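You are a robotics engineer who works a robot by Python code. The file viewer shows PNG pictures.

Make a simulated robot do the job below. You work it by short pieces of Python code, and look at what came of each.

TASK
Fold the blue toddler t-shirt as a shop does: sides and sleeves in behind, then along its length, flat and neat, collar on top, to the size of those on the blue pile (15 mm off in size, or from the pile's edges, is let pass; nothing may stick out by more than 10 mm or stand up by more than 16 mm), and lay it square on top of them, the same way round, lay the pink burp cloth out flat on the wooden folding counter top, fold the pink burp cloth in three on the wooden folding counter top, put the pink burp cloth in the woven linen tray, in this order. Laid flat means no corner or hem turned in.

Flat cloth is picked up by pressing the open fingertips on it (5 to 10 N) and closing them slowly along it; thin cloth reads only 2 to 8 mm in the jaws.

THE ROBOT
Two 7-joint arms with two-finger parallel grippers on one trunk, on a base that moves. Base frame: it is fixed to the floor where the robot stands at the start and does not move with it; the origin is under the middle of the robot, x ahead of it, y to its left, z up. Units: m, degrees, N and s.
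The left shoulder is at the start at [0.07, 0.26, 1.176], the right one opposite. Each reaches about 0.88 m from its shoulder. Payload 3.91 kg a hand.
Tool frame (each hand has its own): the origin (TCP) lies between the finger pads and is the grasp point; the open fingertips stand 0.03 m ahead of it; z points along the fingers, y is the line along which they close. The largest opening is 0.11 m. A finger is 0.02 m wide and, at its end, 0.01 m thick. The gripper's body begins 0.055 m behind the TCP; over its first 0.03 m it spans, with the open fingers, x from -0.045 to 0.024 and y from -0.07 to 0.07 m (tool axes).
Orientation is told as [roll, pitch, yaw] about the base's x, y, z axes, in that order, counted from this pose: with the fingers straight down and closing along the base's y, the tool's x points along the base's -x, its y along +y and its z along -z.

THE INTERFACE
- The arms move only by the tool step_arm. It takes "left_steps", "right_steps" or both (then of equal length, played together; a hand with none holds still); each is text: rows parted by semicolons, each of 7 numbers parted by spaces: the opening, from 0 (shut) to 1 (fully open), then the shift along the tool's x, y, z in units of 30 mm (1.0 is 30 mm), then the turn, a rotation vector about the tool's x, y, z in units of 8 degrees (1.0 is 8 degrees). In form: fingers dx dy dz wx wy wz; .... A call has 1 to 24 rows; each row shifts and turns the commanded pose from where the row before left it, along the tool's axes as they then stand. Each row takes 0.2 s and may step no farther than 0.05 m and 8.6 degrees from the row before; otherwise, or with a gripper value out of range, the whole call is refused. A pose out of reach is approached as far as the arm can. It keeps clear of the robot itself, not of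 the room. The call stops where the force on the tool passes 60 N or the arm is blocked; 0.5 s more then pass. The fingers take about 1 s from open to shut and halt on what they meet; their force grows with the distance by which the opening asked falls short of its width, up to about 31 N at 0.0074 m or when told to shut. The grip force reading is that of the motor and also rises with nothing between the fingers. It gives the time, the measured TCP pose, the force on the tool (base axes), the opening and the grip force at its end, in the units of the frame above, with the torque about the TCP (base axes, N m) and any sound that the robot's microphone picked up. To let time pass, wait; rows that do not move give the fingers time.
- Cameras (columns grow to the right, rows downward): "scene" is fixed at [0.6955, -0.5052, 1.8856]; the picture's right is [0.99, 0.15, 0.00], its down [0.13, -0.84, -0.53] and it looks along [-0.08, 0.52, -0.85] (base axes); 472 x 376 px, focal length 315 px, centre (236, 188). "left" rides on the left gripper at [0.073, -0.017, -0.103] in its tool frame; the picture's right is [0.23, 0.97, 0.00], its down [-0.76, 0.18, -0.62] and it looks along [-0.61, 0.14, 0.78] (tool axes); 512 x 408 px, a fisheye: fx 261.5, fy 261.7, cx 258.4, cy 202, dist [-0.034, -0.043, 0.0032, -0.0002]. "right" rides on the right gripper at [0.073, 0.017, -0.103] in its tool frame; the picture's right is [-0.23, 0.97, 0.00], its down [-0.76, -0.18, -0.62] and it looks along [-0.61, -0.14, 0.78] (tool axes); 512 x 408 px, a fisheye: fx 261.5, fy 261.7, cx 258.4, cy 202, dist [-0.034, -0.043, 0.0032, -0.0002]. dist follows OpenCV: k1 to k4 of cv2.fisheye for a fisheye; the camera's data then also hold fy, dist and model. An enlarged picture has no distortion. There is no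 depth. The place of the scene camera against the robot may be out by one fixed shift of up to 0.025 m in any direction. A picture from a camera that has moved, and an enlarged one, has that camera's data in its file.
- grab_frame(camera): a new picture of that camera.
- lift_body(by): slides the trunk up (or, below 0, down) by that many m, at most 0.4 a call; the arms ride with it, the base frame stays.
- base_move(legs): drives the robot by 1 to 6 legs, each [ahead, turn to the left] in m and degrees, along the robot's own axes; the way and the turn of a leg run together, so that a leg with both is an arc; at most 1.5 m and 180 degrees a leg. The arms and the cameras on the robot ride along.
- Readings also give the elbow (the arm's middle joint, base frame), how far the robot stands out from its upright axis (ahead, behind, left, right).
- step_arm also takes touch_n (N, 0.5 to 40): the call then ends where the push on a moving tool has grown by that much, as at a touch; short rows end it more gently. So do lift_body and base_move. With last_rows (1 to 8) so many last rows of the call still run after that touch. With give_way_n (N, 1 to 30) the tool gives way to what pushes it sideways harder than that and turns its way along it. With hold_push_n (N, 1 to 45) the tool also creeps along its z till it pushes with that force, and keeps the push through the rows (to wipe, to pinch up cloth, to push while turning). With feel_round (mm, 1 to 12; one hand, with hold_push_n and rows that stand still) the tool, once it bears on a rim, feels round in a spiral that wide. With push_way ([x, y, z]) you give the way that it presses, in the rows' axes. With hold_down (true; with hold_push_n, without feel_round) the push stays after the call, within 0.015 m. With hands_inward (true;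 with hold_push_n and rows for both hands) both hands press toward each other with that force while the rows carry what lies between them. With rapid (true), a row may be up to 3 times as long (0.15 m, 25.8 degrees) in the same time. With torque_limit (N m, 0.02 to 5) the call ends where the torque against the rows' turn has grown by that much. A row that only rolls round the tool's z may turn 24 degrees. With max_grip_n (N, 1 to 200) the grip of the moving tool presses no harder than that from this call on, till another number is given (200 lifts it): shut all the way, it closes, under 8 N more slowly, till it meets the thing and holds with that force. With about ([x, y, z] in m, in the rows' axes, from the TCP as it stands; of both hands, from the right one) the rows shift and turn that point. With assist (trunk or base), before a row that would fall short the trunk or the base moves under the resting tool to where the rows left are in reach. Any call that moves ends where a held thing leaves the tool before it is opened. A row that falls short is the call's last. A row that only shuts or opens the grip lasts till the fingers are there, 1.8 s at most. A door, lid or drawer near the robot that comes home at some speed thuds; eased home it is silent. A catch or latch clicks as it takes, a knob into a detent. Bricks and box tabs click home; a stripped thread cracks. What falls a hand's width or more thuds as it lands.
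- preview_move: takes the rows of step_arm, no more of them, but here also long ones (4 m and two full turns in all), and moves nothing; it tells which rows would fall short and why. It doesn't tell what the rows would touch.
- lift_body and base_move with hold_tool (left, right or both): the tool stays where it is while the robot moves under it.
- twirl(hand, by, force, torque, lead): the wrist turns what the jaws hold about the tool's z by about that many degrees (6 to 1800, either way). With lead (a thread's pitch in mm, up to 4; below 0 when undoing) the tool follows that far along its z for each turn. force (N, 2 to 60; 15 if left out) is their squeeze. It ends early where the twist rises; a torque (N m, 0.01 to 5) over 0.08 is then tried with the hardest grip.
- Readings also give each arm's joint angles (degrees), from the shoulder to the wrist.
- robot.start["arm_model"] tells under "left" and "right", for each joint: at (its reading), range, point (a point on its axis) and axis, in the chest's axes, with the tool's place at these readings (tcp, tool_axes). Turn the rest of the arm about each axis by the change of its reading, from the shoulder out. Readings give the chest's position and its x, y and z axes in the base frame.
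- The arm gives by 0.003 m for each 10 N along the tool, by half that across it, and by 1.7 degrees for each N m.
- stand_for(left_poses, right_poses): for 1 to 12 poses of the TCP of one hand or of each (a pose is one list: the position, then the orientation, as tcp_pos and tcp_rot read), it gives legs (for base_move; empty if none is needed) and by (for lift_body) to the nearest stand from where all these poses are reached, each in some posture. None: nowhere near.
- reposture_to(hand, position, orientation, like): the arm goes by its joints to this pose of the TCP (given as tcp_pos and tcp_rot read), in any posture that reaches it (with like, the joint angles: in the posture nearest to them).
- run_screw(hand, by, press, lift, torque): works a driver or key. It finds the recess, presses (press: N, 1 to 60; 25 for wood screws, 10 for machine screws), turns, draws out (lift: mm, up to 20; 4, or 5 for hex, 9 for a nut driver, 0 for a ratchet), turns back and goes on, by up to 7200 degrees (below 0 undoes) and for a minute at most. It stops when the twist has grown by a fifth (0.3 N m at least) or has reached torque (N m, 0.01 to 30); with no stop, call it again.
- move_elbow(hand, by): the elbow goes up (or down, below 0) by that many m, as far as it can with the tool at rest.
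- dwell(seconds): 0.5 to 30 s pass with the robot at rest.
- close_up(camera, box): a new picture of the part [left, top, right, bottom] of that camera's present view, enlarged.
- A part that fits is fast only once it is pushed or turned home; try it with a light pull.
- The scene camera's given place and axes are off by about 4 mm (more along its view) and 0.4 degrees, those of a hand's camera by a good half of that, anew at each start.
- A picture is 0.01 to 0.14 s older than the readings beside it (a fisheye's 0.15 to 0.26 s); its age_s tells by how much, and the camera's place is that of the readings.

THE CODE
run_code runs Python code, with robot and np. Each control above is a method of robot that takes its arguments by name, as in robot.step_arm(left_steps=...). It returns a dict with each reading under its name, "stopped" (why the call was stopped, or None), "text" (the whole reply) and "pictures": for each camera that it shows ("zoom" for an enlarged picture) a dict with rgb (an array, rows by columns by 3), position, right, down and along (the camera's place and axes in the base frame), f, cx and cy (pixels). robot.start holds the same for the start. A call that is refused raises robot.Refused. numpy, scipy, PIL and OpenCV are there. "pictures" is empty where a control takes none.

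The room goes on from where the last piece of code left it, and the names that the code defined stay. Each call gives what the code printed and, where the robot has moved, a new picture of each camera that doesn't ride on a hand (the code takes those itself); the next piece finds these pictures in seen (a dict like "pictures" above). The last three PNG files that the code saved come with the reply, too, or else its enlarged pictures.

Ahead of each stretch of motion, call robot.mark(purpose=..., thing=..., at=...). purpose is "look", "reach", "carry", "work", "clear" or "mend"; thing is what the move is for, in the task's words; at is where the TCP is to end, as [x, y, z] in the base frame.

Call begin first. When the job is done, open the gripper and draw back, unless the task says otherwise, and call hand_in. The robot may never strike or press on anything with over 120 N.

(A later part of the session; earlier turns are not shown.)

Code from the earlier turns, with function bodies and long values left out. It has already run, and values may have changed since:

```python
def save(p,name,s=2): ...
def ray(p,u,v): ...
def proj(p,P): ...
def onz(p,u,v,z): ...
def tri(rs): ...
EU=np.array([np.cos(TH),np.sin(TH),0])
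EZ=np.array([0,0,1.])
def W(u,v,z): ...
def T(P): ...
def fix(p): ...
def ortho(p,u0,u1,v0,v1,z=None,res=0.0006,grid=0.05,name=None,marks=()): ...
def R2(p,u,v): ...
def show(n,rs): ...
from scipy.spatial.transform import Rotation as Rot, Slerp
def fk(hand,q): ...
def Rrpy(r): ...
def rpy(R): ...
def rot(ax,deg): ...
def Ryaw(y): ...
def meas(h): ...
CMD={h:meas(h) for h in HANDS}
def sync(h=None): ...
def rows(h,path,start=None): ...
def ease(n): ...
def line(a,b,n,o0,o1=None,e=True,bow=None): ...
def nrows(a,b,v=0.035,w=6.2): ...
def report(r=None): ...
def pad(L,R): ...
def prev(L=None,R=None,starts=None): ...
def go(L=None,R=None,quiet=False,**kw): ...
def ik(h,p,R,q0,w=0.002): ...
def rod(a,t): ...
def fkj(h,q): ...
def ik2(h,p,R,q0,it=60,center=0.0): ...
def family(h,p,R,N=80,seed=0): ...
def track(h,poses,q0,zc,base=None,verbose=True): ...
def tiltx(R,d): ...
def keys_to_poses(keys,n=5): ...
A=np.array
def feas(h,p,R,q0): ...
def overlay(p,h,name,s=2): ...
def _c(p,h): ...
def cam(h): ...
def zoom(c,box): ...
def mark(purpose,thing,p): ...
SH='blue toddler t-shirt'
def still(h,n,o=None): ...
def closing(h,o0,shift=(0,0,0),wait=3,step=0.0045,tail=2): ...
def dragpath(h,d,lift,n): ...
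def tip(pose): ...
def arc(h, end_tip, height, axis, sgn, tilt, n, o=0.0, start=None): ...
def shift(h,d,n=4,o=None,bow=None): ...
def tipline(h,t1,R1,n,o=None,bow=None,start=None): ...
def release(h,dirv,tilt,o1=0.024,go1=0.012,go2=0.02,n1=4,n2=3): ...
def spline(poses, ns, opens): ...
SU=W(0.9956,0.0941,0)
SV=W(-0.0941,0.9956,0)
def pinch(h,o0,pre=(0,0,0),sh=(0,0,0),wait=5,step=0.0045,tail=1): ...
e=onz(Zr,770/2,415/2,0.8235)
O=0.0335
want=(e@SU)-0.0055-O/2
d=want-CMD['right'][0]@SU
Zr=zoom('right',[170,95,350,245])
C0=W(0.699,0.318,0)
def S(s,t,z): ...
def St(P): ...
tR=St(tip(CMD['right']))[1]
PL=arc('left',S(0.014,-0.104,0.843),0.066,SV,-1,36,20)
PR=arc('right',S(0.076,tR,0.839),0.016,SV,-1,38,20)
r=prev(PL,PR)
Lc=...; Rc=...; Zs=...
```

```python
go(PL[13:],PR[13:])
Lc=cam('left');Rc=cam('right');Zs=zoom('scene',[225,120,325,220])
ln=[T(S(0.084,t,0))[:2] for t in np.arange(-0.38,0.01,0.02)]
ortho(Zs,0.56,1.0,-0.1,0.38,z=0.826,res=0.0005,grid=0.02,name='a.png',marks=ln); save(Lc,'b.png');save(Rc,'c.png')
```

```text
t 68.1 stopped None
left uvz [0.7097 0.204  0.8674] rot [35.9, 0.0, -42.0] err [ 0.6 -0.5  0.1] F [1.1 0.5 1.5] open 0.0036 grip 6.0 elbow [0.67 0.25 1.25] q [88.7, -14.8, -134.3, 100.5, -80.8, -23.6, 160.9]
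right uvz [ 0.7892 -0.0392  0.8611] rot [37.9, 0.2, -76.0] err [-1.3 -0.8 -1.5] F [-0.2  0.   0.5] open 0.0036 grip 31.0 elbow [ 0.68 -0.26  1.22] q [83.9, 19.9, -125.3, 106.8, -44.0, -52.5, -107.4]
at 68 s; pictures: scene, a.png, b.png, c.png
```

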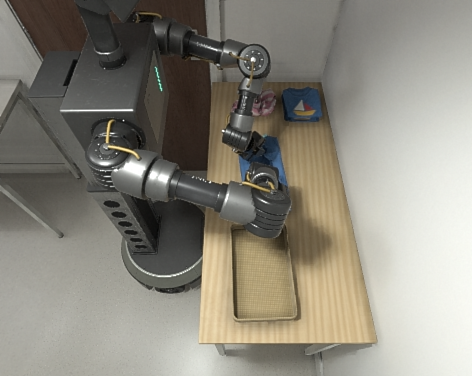

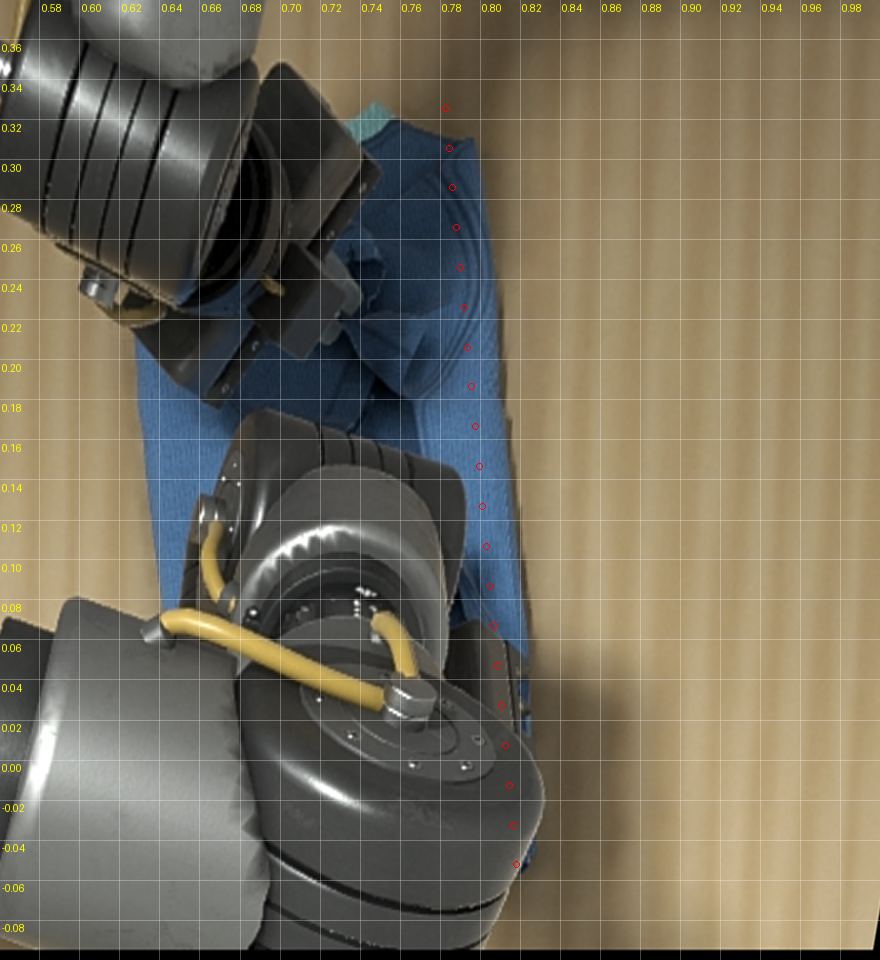

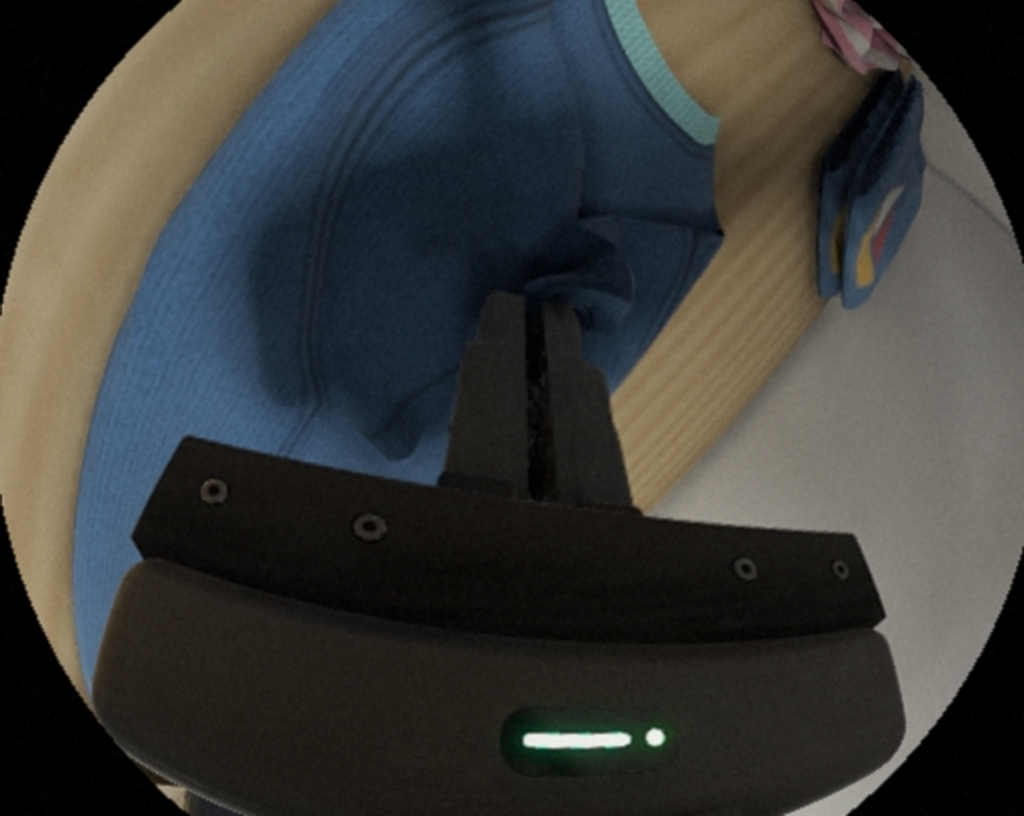

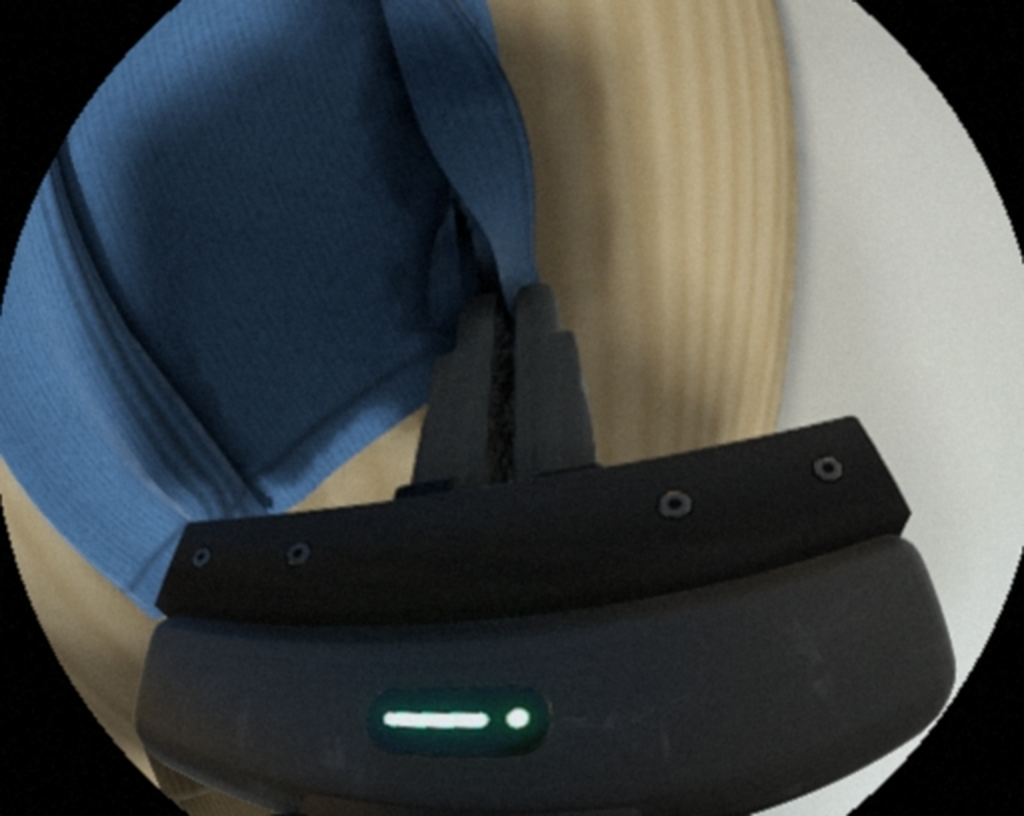

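```python
PL=shift('left',-0.028*SU-0.003*SV,5,bow=0.004*EZ); PR=shift('right',-0.018*SU+0.001*EZ,5,bow=0.002*EZ)
r=prev(PL,PR)
if 'every row' in r['text']:
    mark('work',SH,PL[-1][0]); go(PL,PR)
    Lc=cam('left');Rc=cam('right');Zs=zoom('scene',[225,120,325,220])
    ortho(Zs,0.56,1.0,-0.1,0.38,z=0.828,res=0.0005,grid=0.02,name='a.png',marks=ln); save(Lc,'b.png');save(Rc,'c.png')
```

```text
every row is in reach
t 69.6 stopped None
left uvz [0.6818 0.199  0.8672] rot [35.9, 0.0, -42.0] err [ 0.3  0.1 -0.1] F [1.  0.5 1.3] open 0.0036 grip 5.4 elbow [0.67 0.23 1.24] q [88.3, -17.6, -134.6, 104.7, -83.0, -22.9, 168.0]
right uvz [ 0.7709 -0.0407  0.8622] rot [37.9, 0.2, -76.0] err [-1.6 -0.6 -1.4] F [ 0.2 -0.2  0.6] open 0.0036 grip 30.8 elbow [ 0.68 -0.26  1.22] q [83.6, 20.1, -125.0, 110.3, -47.5, -55.2, -103.4]
at 70 s; pictures: scene, a.png, b.png, c.png
```

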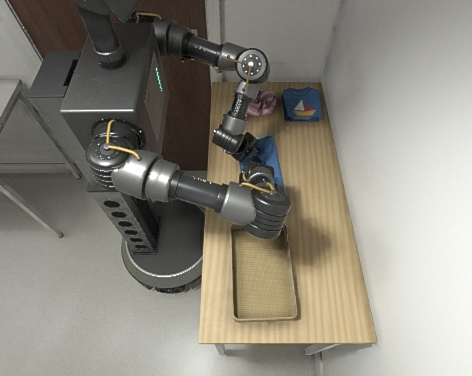

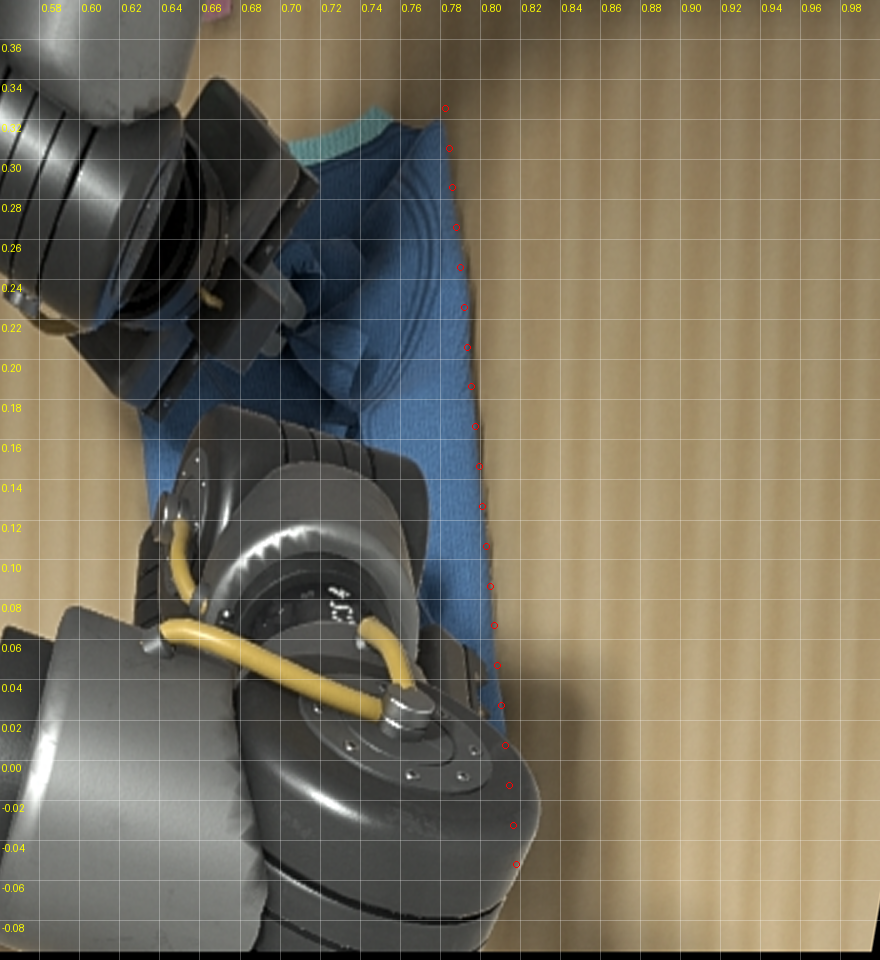

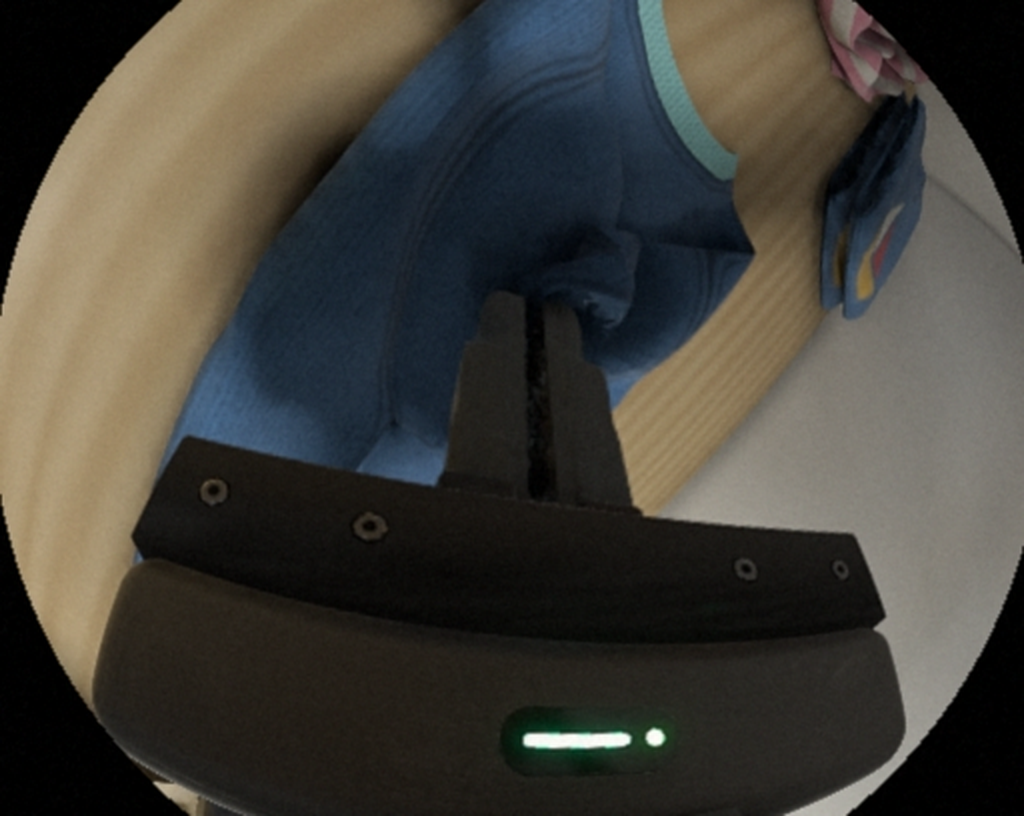

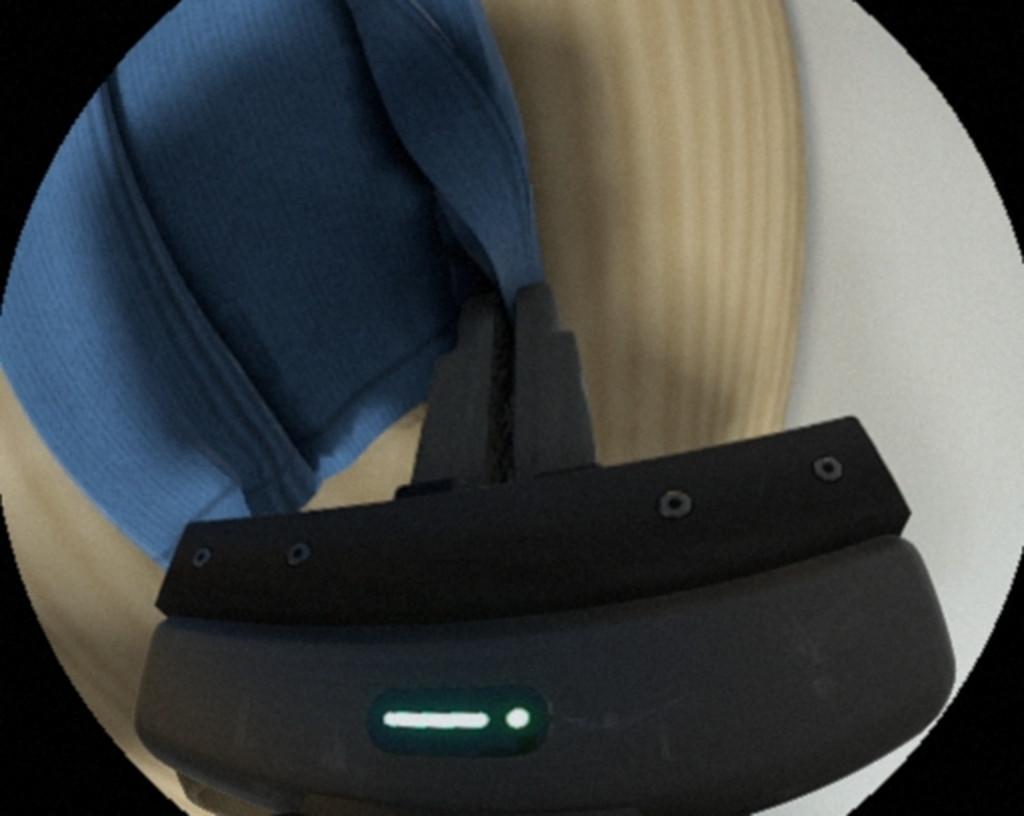

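```python
def unroll(h,side,R1,o1,move,n=6):
    # side: +1/-1, the finger (along tool y) that stays behind the edge; its tip goes by 'move'
    p,R=CMD[h]; f0=p+0.03*R[:,2]+side*0.0018*R[:,1]; w=Rot.from_matrix(R1@R.T).as_rotvec(); out=[]
    out+= [(p+0.002*EZ,R,0.012)]*2
    f0=p+0.002*EZ+0.03*R[:,2]+side*0.006*R[:,1]
    for s in ease(n):
        Q=Rot.from_rotvec(w*s).as_matrix()@R; o=0.012+(o1-0.012)*s**1.5
        f=f0+A(move)*s; out.append((f-0.03*Q[:,2]-side*o/2*Q[:,1],Q,o))
    return out
print(T(CMD['left'][1][:,1]),T(CMD['right'][1][:,1]))
dL=-W(0.80,0.60,0)
PL=unroll('left',1,Ryaw(-58),0.034,dL*0.008-0.003*EZ,7); PR=unroll('right',1,Ryaw(-84.6),0.034,-SU*0.010-0.004*EZ,7)
print(St(PL[-1][0]),St(PR[-1][0]))
r=prev(PL,PR)
if 'every row' in r['text']:
    mark('clear',SH,PL[-1][0]); go(PL,PR)
    Lc=cam('left');Rc=cam('right');Zs=zoom('scene',[225,120,325,220])
    ortho(Zs,0.56,1.0,-0.1,0.38,z=0.828,res=0.0005,grid=0.02,name='a.png',marks=ln); save(zoom('left',[160,60,360,250]),'b.png');save(zoom('right',[130,30,330,230]),'c.png')
```

```text
[0.6242696  0.51458329 0.58778525] [0.78451529 0.07413976 0.61566148]
[-0.032  -0.1161  0.8755] [ 0.0357 -0.3634  0.8717]
every row is in reach
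t 72.5 stopped None
left uvz [0.6781 0.1988 0.8759] rot [0.1, -0.2, -49.4] err [ 0.1 -0.7  0.4] F [ 0.1 -0.   0.1] open 0.0346 grip 0.0 elbow [0.69 0.4  1.27] q [91.1, 8.3, -122.7, 106.2, -58.1, -7.8, 126.6]
right uvz [ 0.7673 -0.0409  0.8701] rot [0.1, 0.1, -76.0] err [-1.5 -0.4 -1.6] F [0.2 0.4 0.2] open 0.0347 grip 0.1 elbow [ 0.69 -0.23  1.25] q [88.5, 15.9, -119.2, 90.2, -60.3, -1.5, -110.3]
at 73 s; pictures: scene, a.png, b.png, c.png
```

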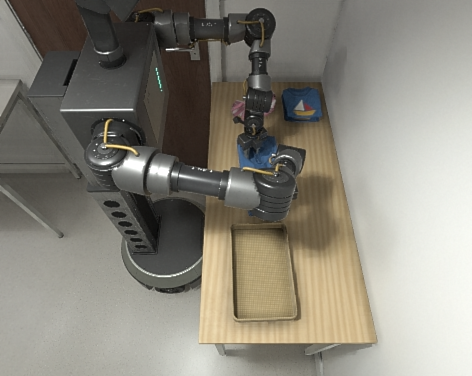

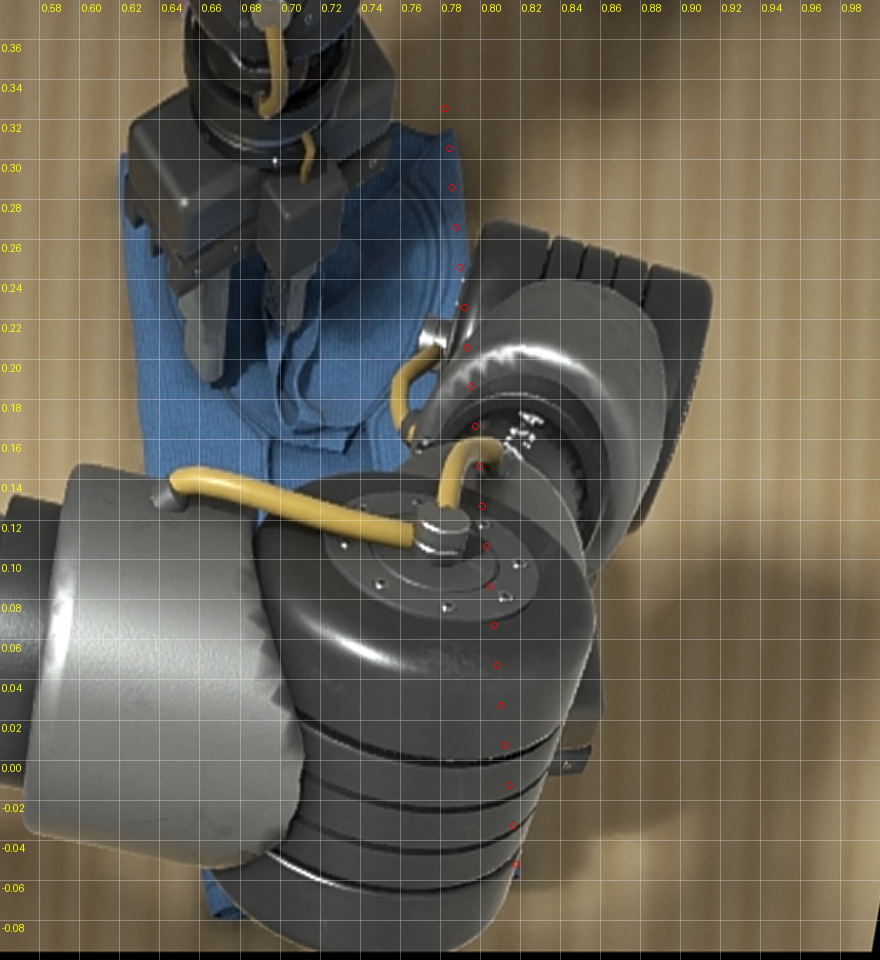

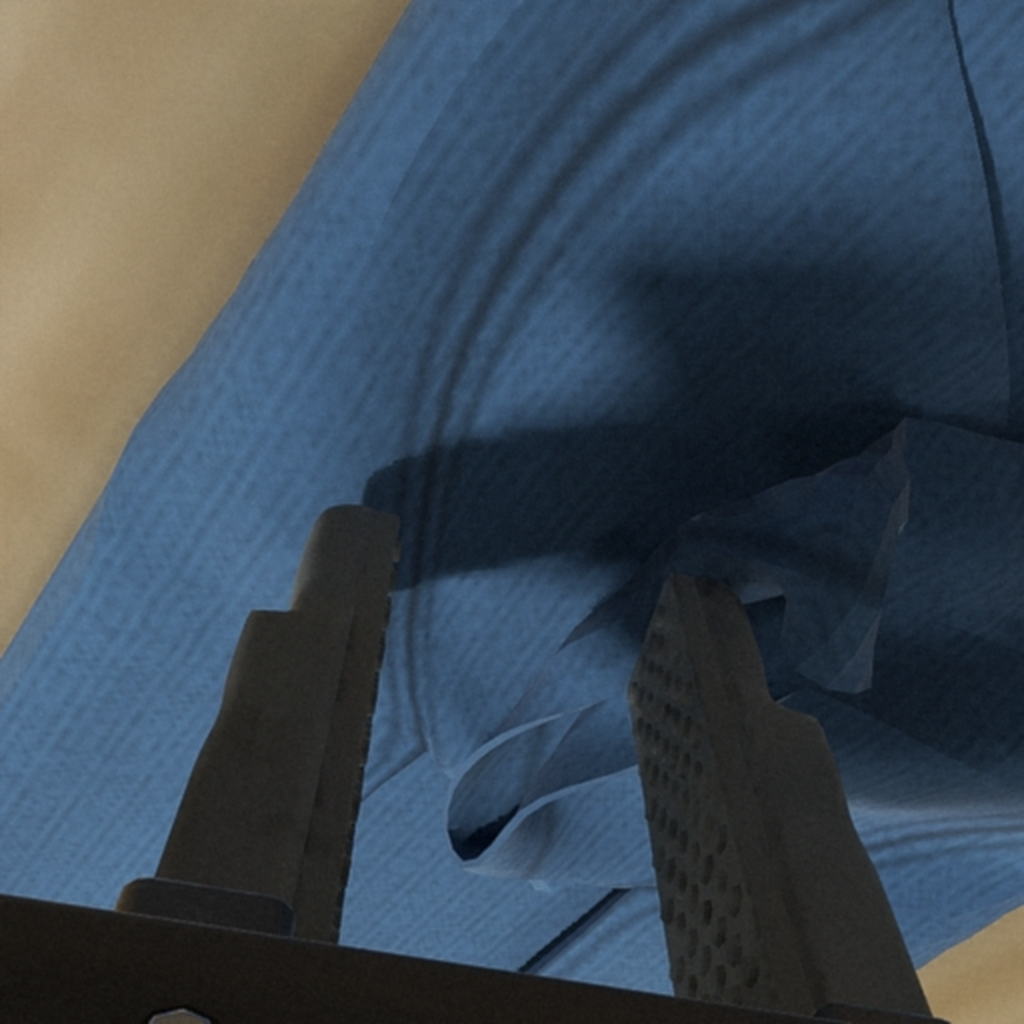

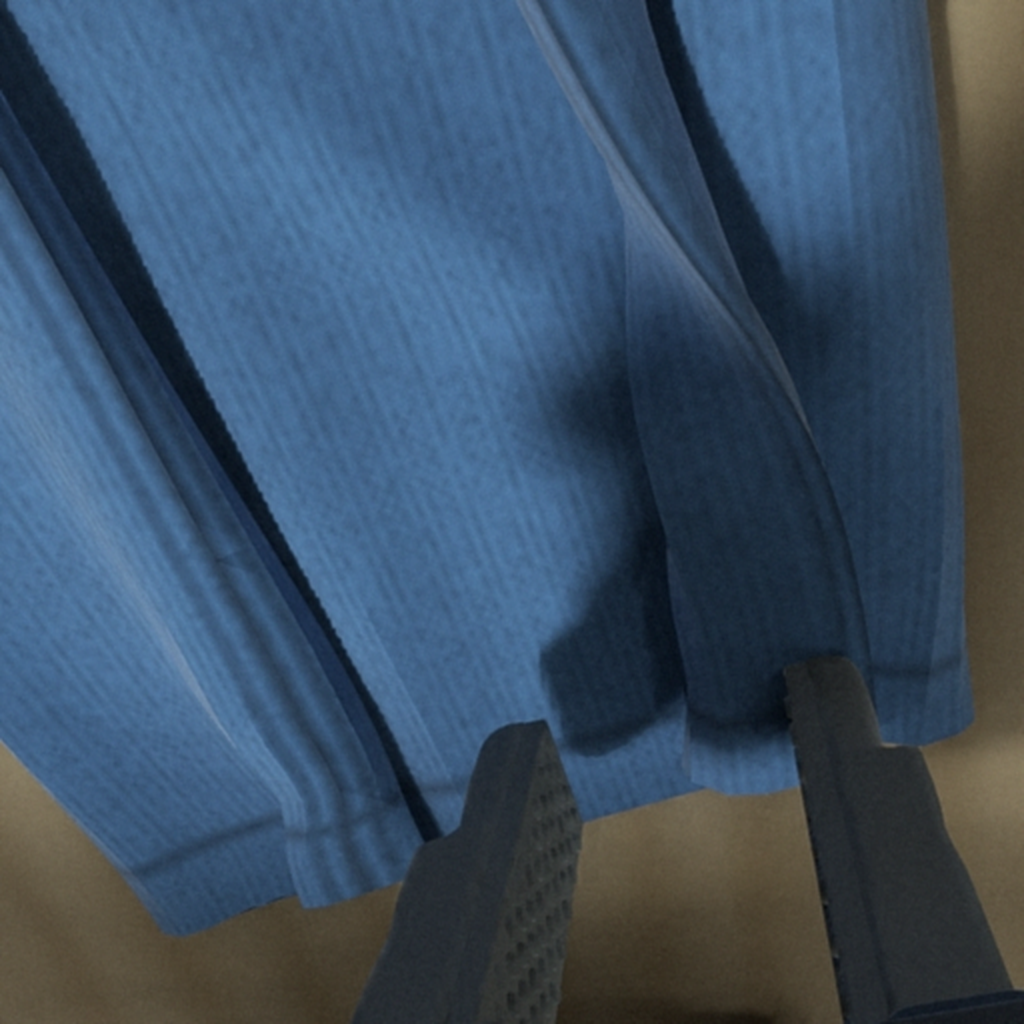

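```python
def bright(p,g=0.55):
    a=(p['rgb'] if isinstance(p,dict) else p).astype(np.float32)/255; return (np.clip(a**g,0,1)*255).astype(np.uint8)
Zl=zoom('left',[225,110,365,250]); Za=zoom('scene',[242,138,282,170])
save(bright(Zl),'a.png'); save(bright(Za),'b.png')
q=dict(Zl); q['rgb']=bright(Zl); ortho(q,0.64,0.80,0.14,0.30,z=0.84,res=0.0002,grid=0.02,name='c.png');
```

```text
at 73 s; pictures: a.png, b.png, c.png
```

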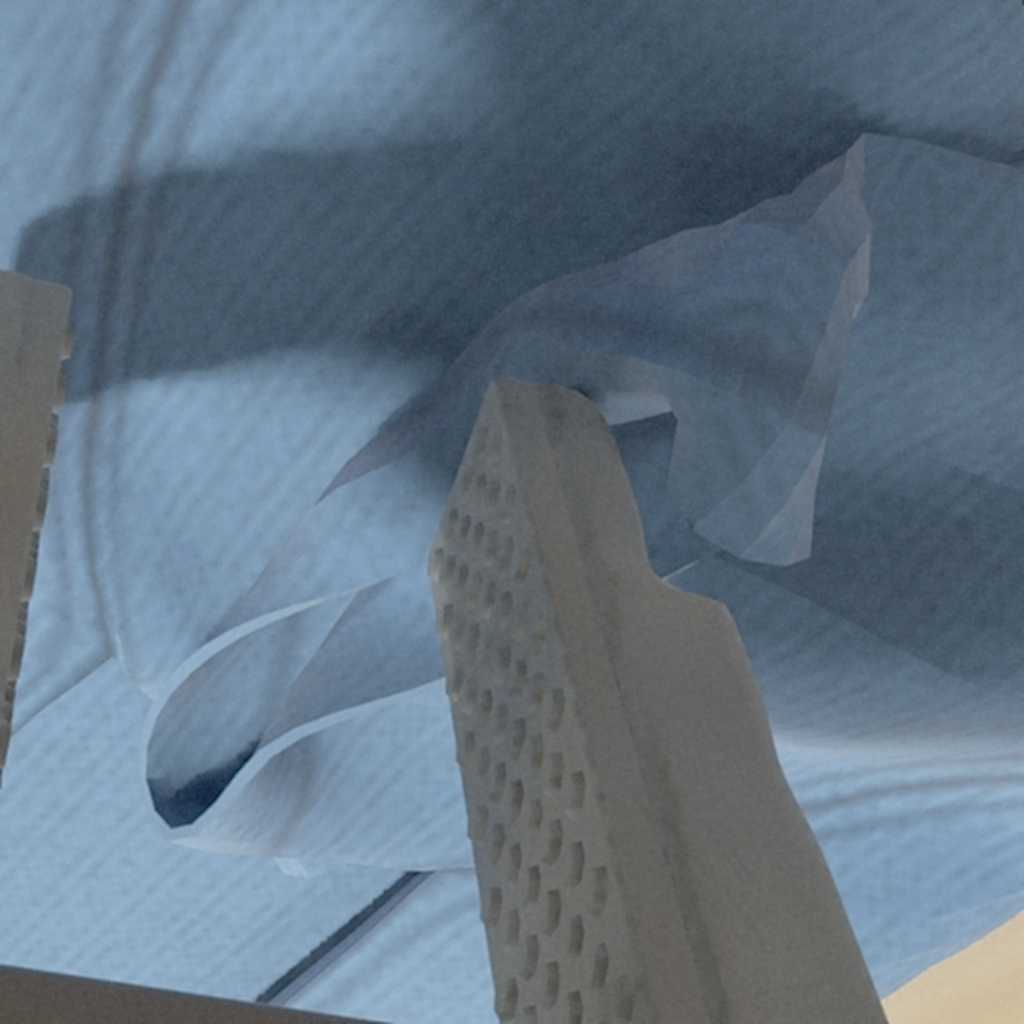

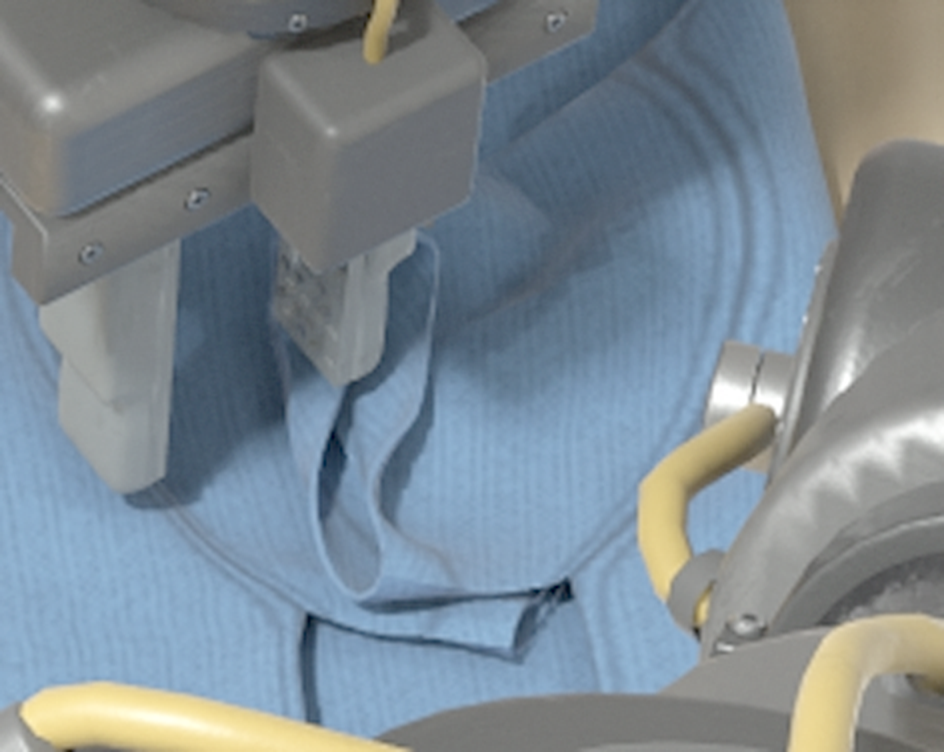

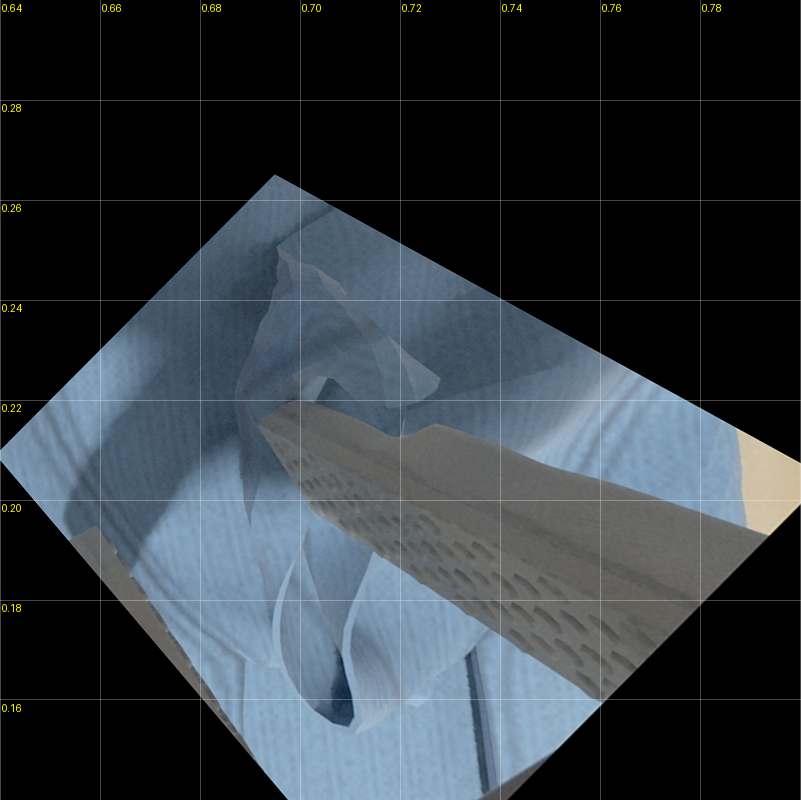

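```python
RL=Ryaw(-84.6); RR=Ryaw(-84.6)
PL=spline([CMD['left'],(W(0.705,0.208,0.893),Ryaw(-68)),(W(0.749,0.217,0.884),RL),(W(0.749,0.217,0.869),RL),(W(0.664,0.228,0.868),RL)],[3,4,2,9],[0.034,0.02,0.0,0.0,0.0])
def byfinger(f,Q,o,side=1,out=0.005): return (f-0.03*Q[:,2]-side*(o/2+out)*Q[:,1],Q)
Rt=tiltx(RR,18); tR=-0.361
PR=spline([CMD['right'],byfinger(S(0.060,tR,0.8415),Rt,0.034),byfinger(S(0.056,tR,0.8375),Rt,0.034),byfinger(S(0.016,tR,0.8375),Rt,0.034)],[6,3,9],[0.034]*4)
r=prev(PL,PR)
if 'every row' in r['text']:
    mark('work',SH,PL[-1][0]); go(PL,PR)
    Zs=zoom('scene',[225,120,325,220])
    ortho(Zs,0.56,1.0,-0.1,0.38,z=0.828,res=0.0005,grid=0.02,name='a.png',marks=ln); save(bright(zoom('left',[160,60,360,250]),.7),'b.png');save(bright(zoom('right',[150,30,350,230]),.7),'c.png')
```

```text
every row is in reach
t 76.6 stopped None
left uvz [0.6643 0.2277 0.8681] rot [0.0, -0.1, -76.1] err [ 0.3 -0.3  0.1] F [-0.3 -0.1  0.1] open 0.0 grip 24.2 elbow [0.69 0.42 1.26] q [90.8, 12.4, -123.9, 110.7, -57.7, -10.6, 99.5]
right uvz [ 0.7351 -0.0411  0.8709] rot [-17.9, -0.1, -75.9] err [-2.2 -0.1 -1.9] F [-0.2  0.3  0.1] open 0.0347 grip 0.1 elbow [ 0.69 -0.2   1.24] q [87.5, 11.7, -119.2, 80.4, -68.1, 18.4, -116.2]
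at 77 s; pictures: scene, a.png, b.png, c.png
```

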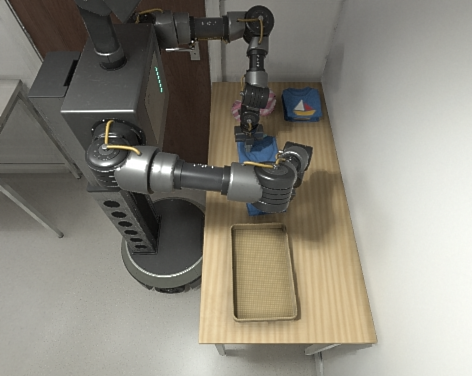

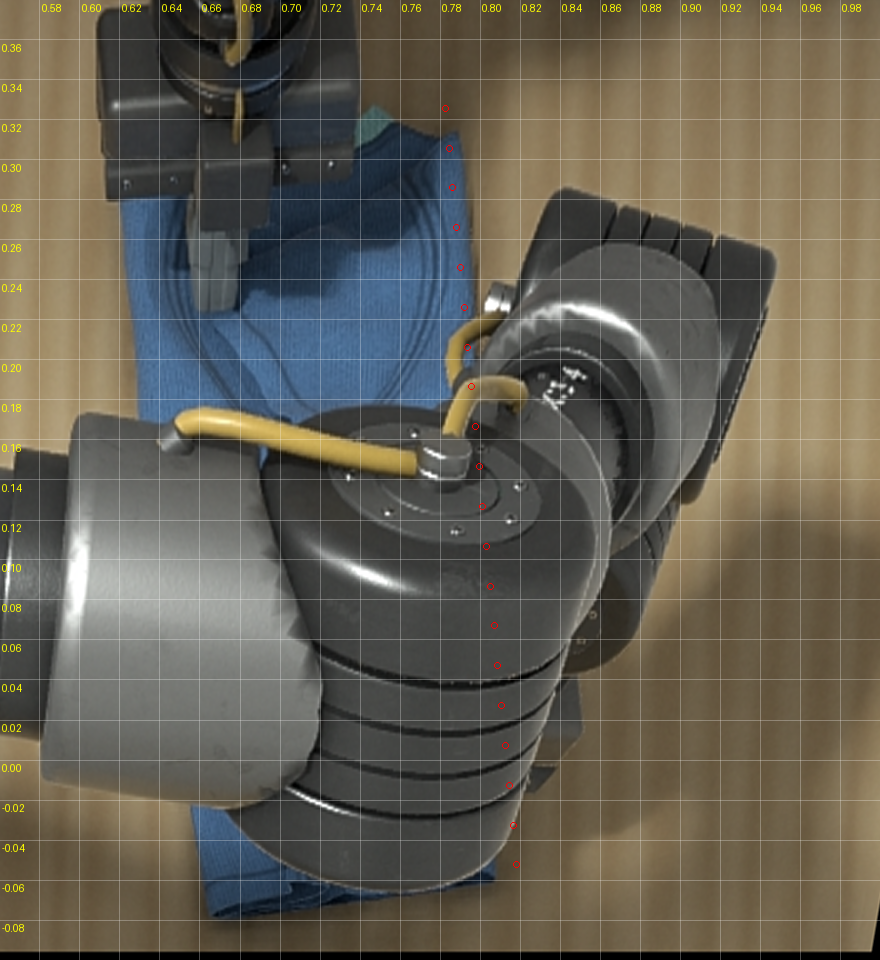

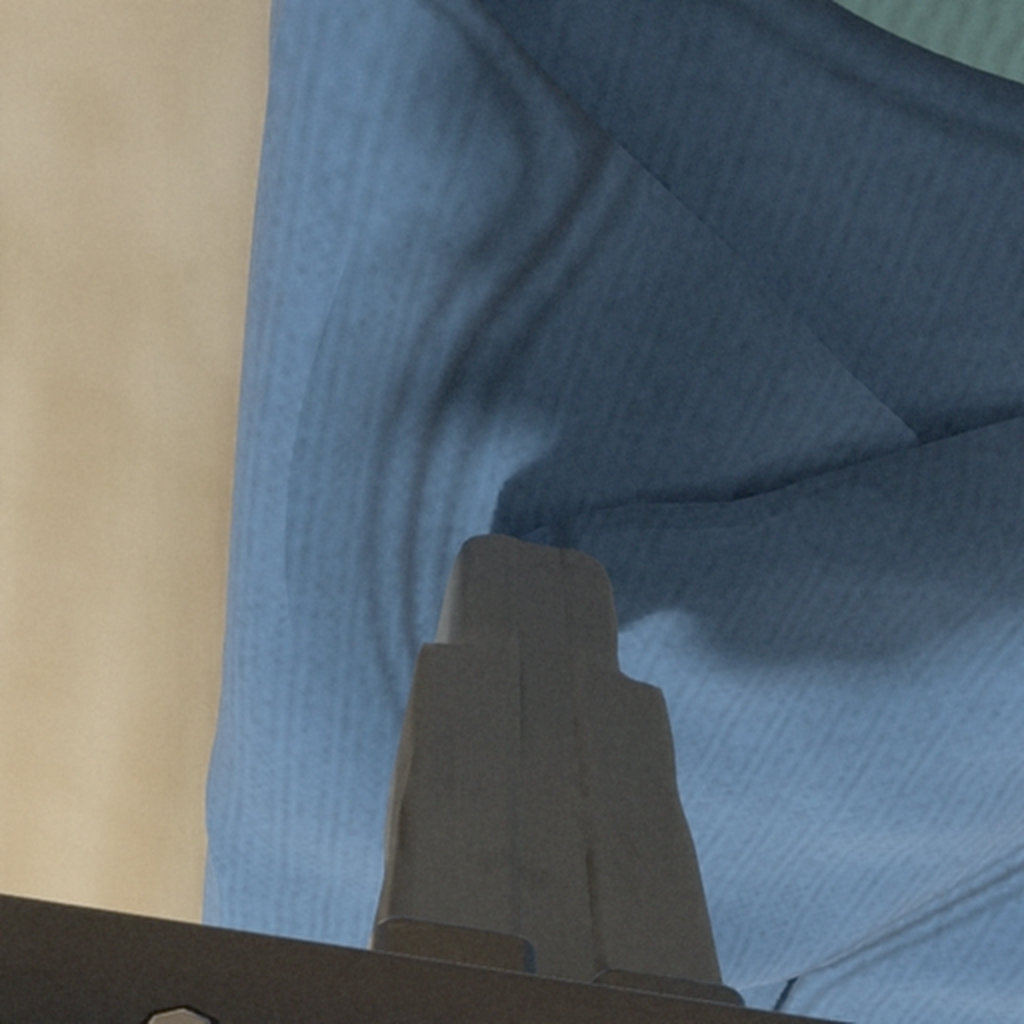

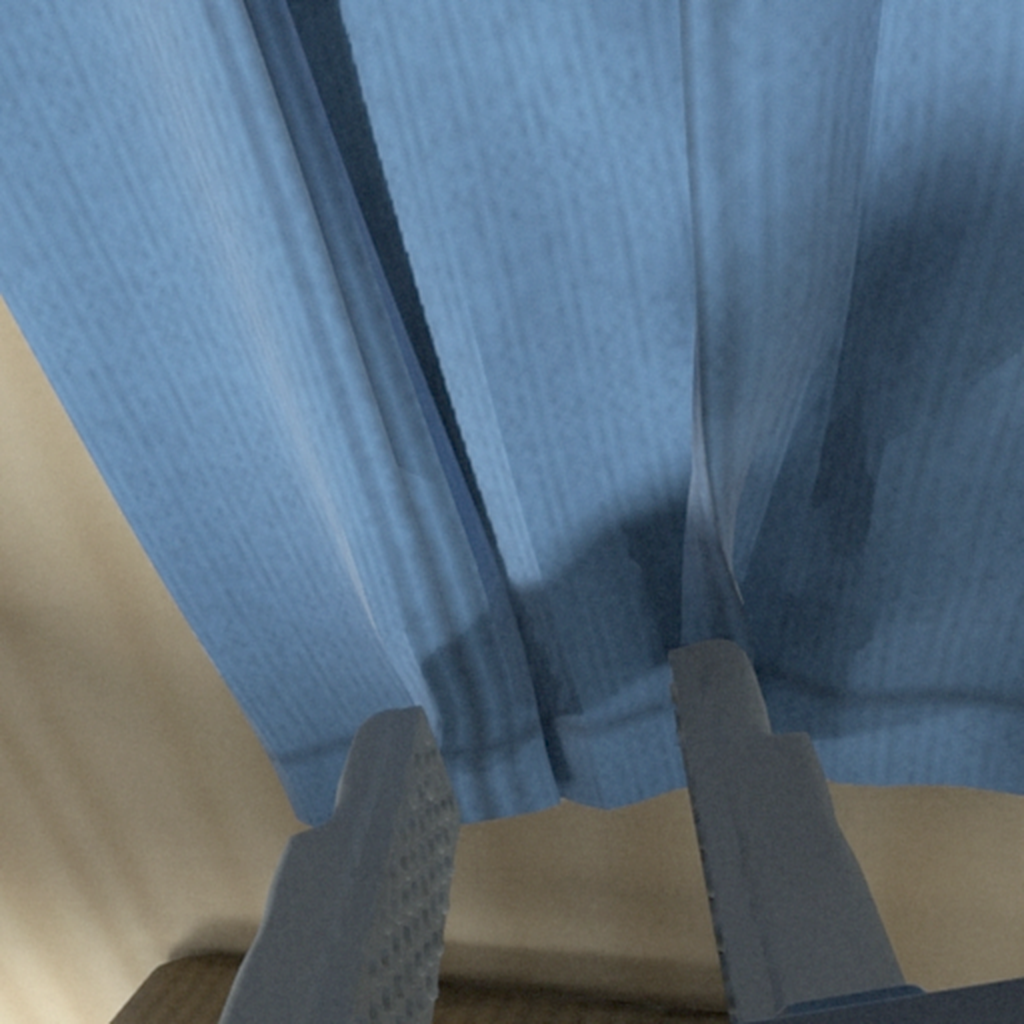

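```python
PR=spline([CMD['right'],byfinger(S(0.002,tR,0.8385),Rt,0.034),(S(-0.03,-0.365,0.91),Ryaw(-75)),(S(-0.055,-0.37,0.97),Ryaw(-55))],[4,4,4],[0.034]*4)
pl=CMD['left'][0]
PL=spline([CMD['left'],(pl+0.02*EZ-0.003*EU,RL),(W(0.70,0.23,0.95),Ryaw(-95)),(W(0.74,0.22,1.0),Ryaw(-110))],[4,4,4],[0,0,0.02,0.034])
r=prev(PL,PR)
if 'every row' in r['text']:
    mark('clear',SH,PR[-1][0]); go(PL,PR)
    Zs=zoom('scene',[225,120,325,220]); Lc=cam('left'); Rc=cam('right')
    Zl=zoom('left',[150,40,350,260]); Zr=zoom('right',[170,0,420,220])
    ortho(Zs,0.56,0.9,-0.1,0.38,z=0.828,res=0.0005,grid=0.02,name='a.png'); ortho(Lc,0.56,0.9,-0.1,0.38,z=0.828,res=0.0005,grid=0.02,name='b.png');save(Zr,'c.png')
```

```text
every row is in reach
t 79.6 stopped None
left uvz [0.7407 0.22   1.0004] rot [0.0, -0.3, -101.5] err [0.7 0.  0.4] F [-0.2  0.1  0. ] open 0.0342 grip 0.1 elbow [0.67 0.42 1.37] q [107.2, 12.3, -120.3, 104.1, -60.2, 10.3, 69.0]
right uvz [ 0.6768 -0.057   0.9683] rot [0.2, 0.0, -46.6] err [-2.3 -1.4 -1.7] F [ 0.2 -0.1  0. ] open 0.0347 grip 0.0 elbow [ 0.68 -0.27  1.33] q [99.9, 22.7, -114.8, 120.8, -67.3, -2.7, -118.5]
at 80 s; pictures: scene, a.png, b.png, c.png
```

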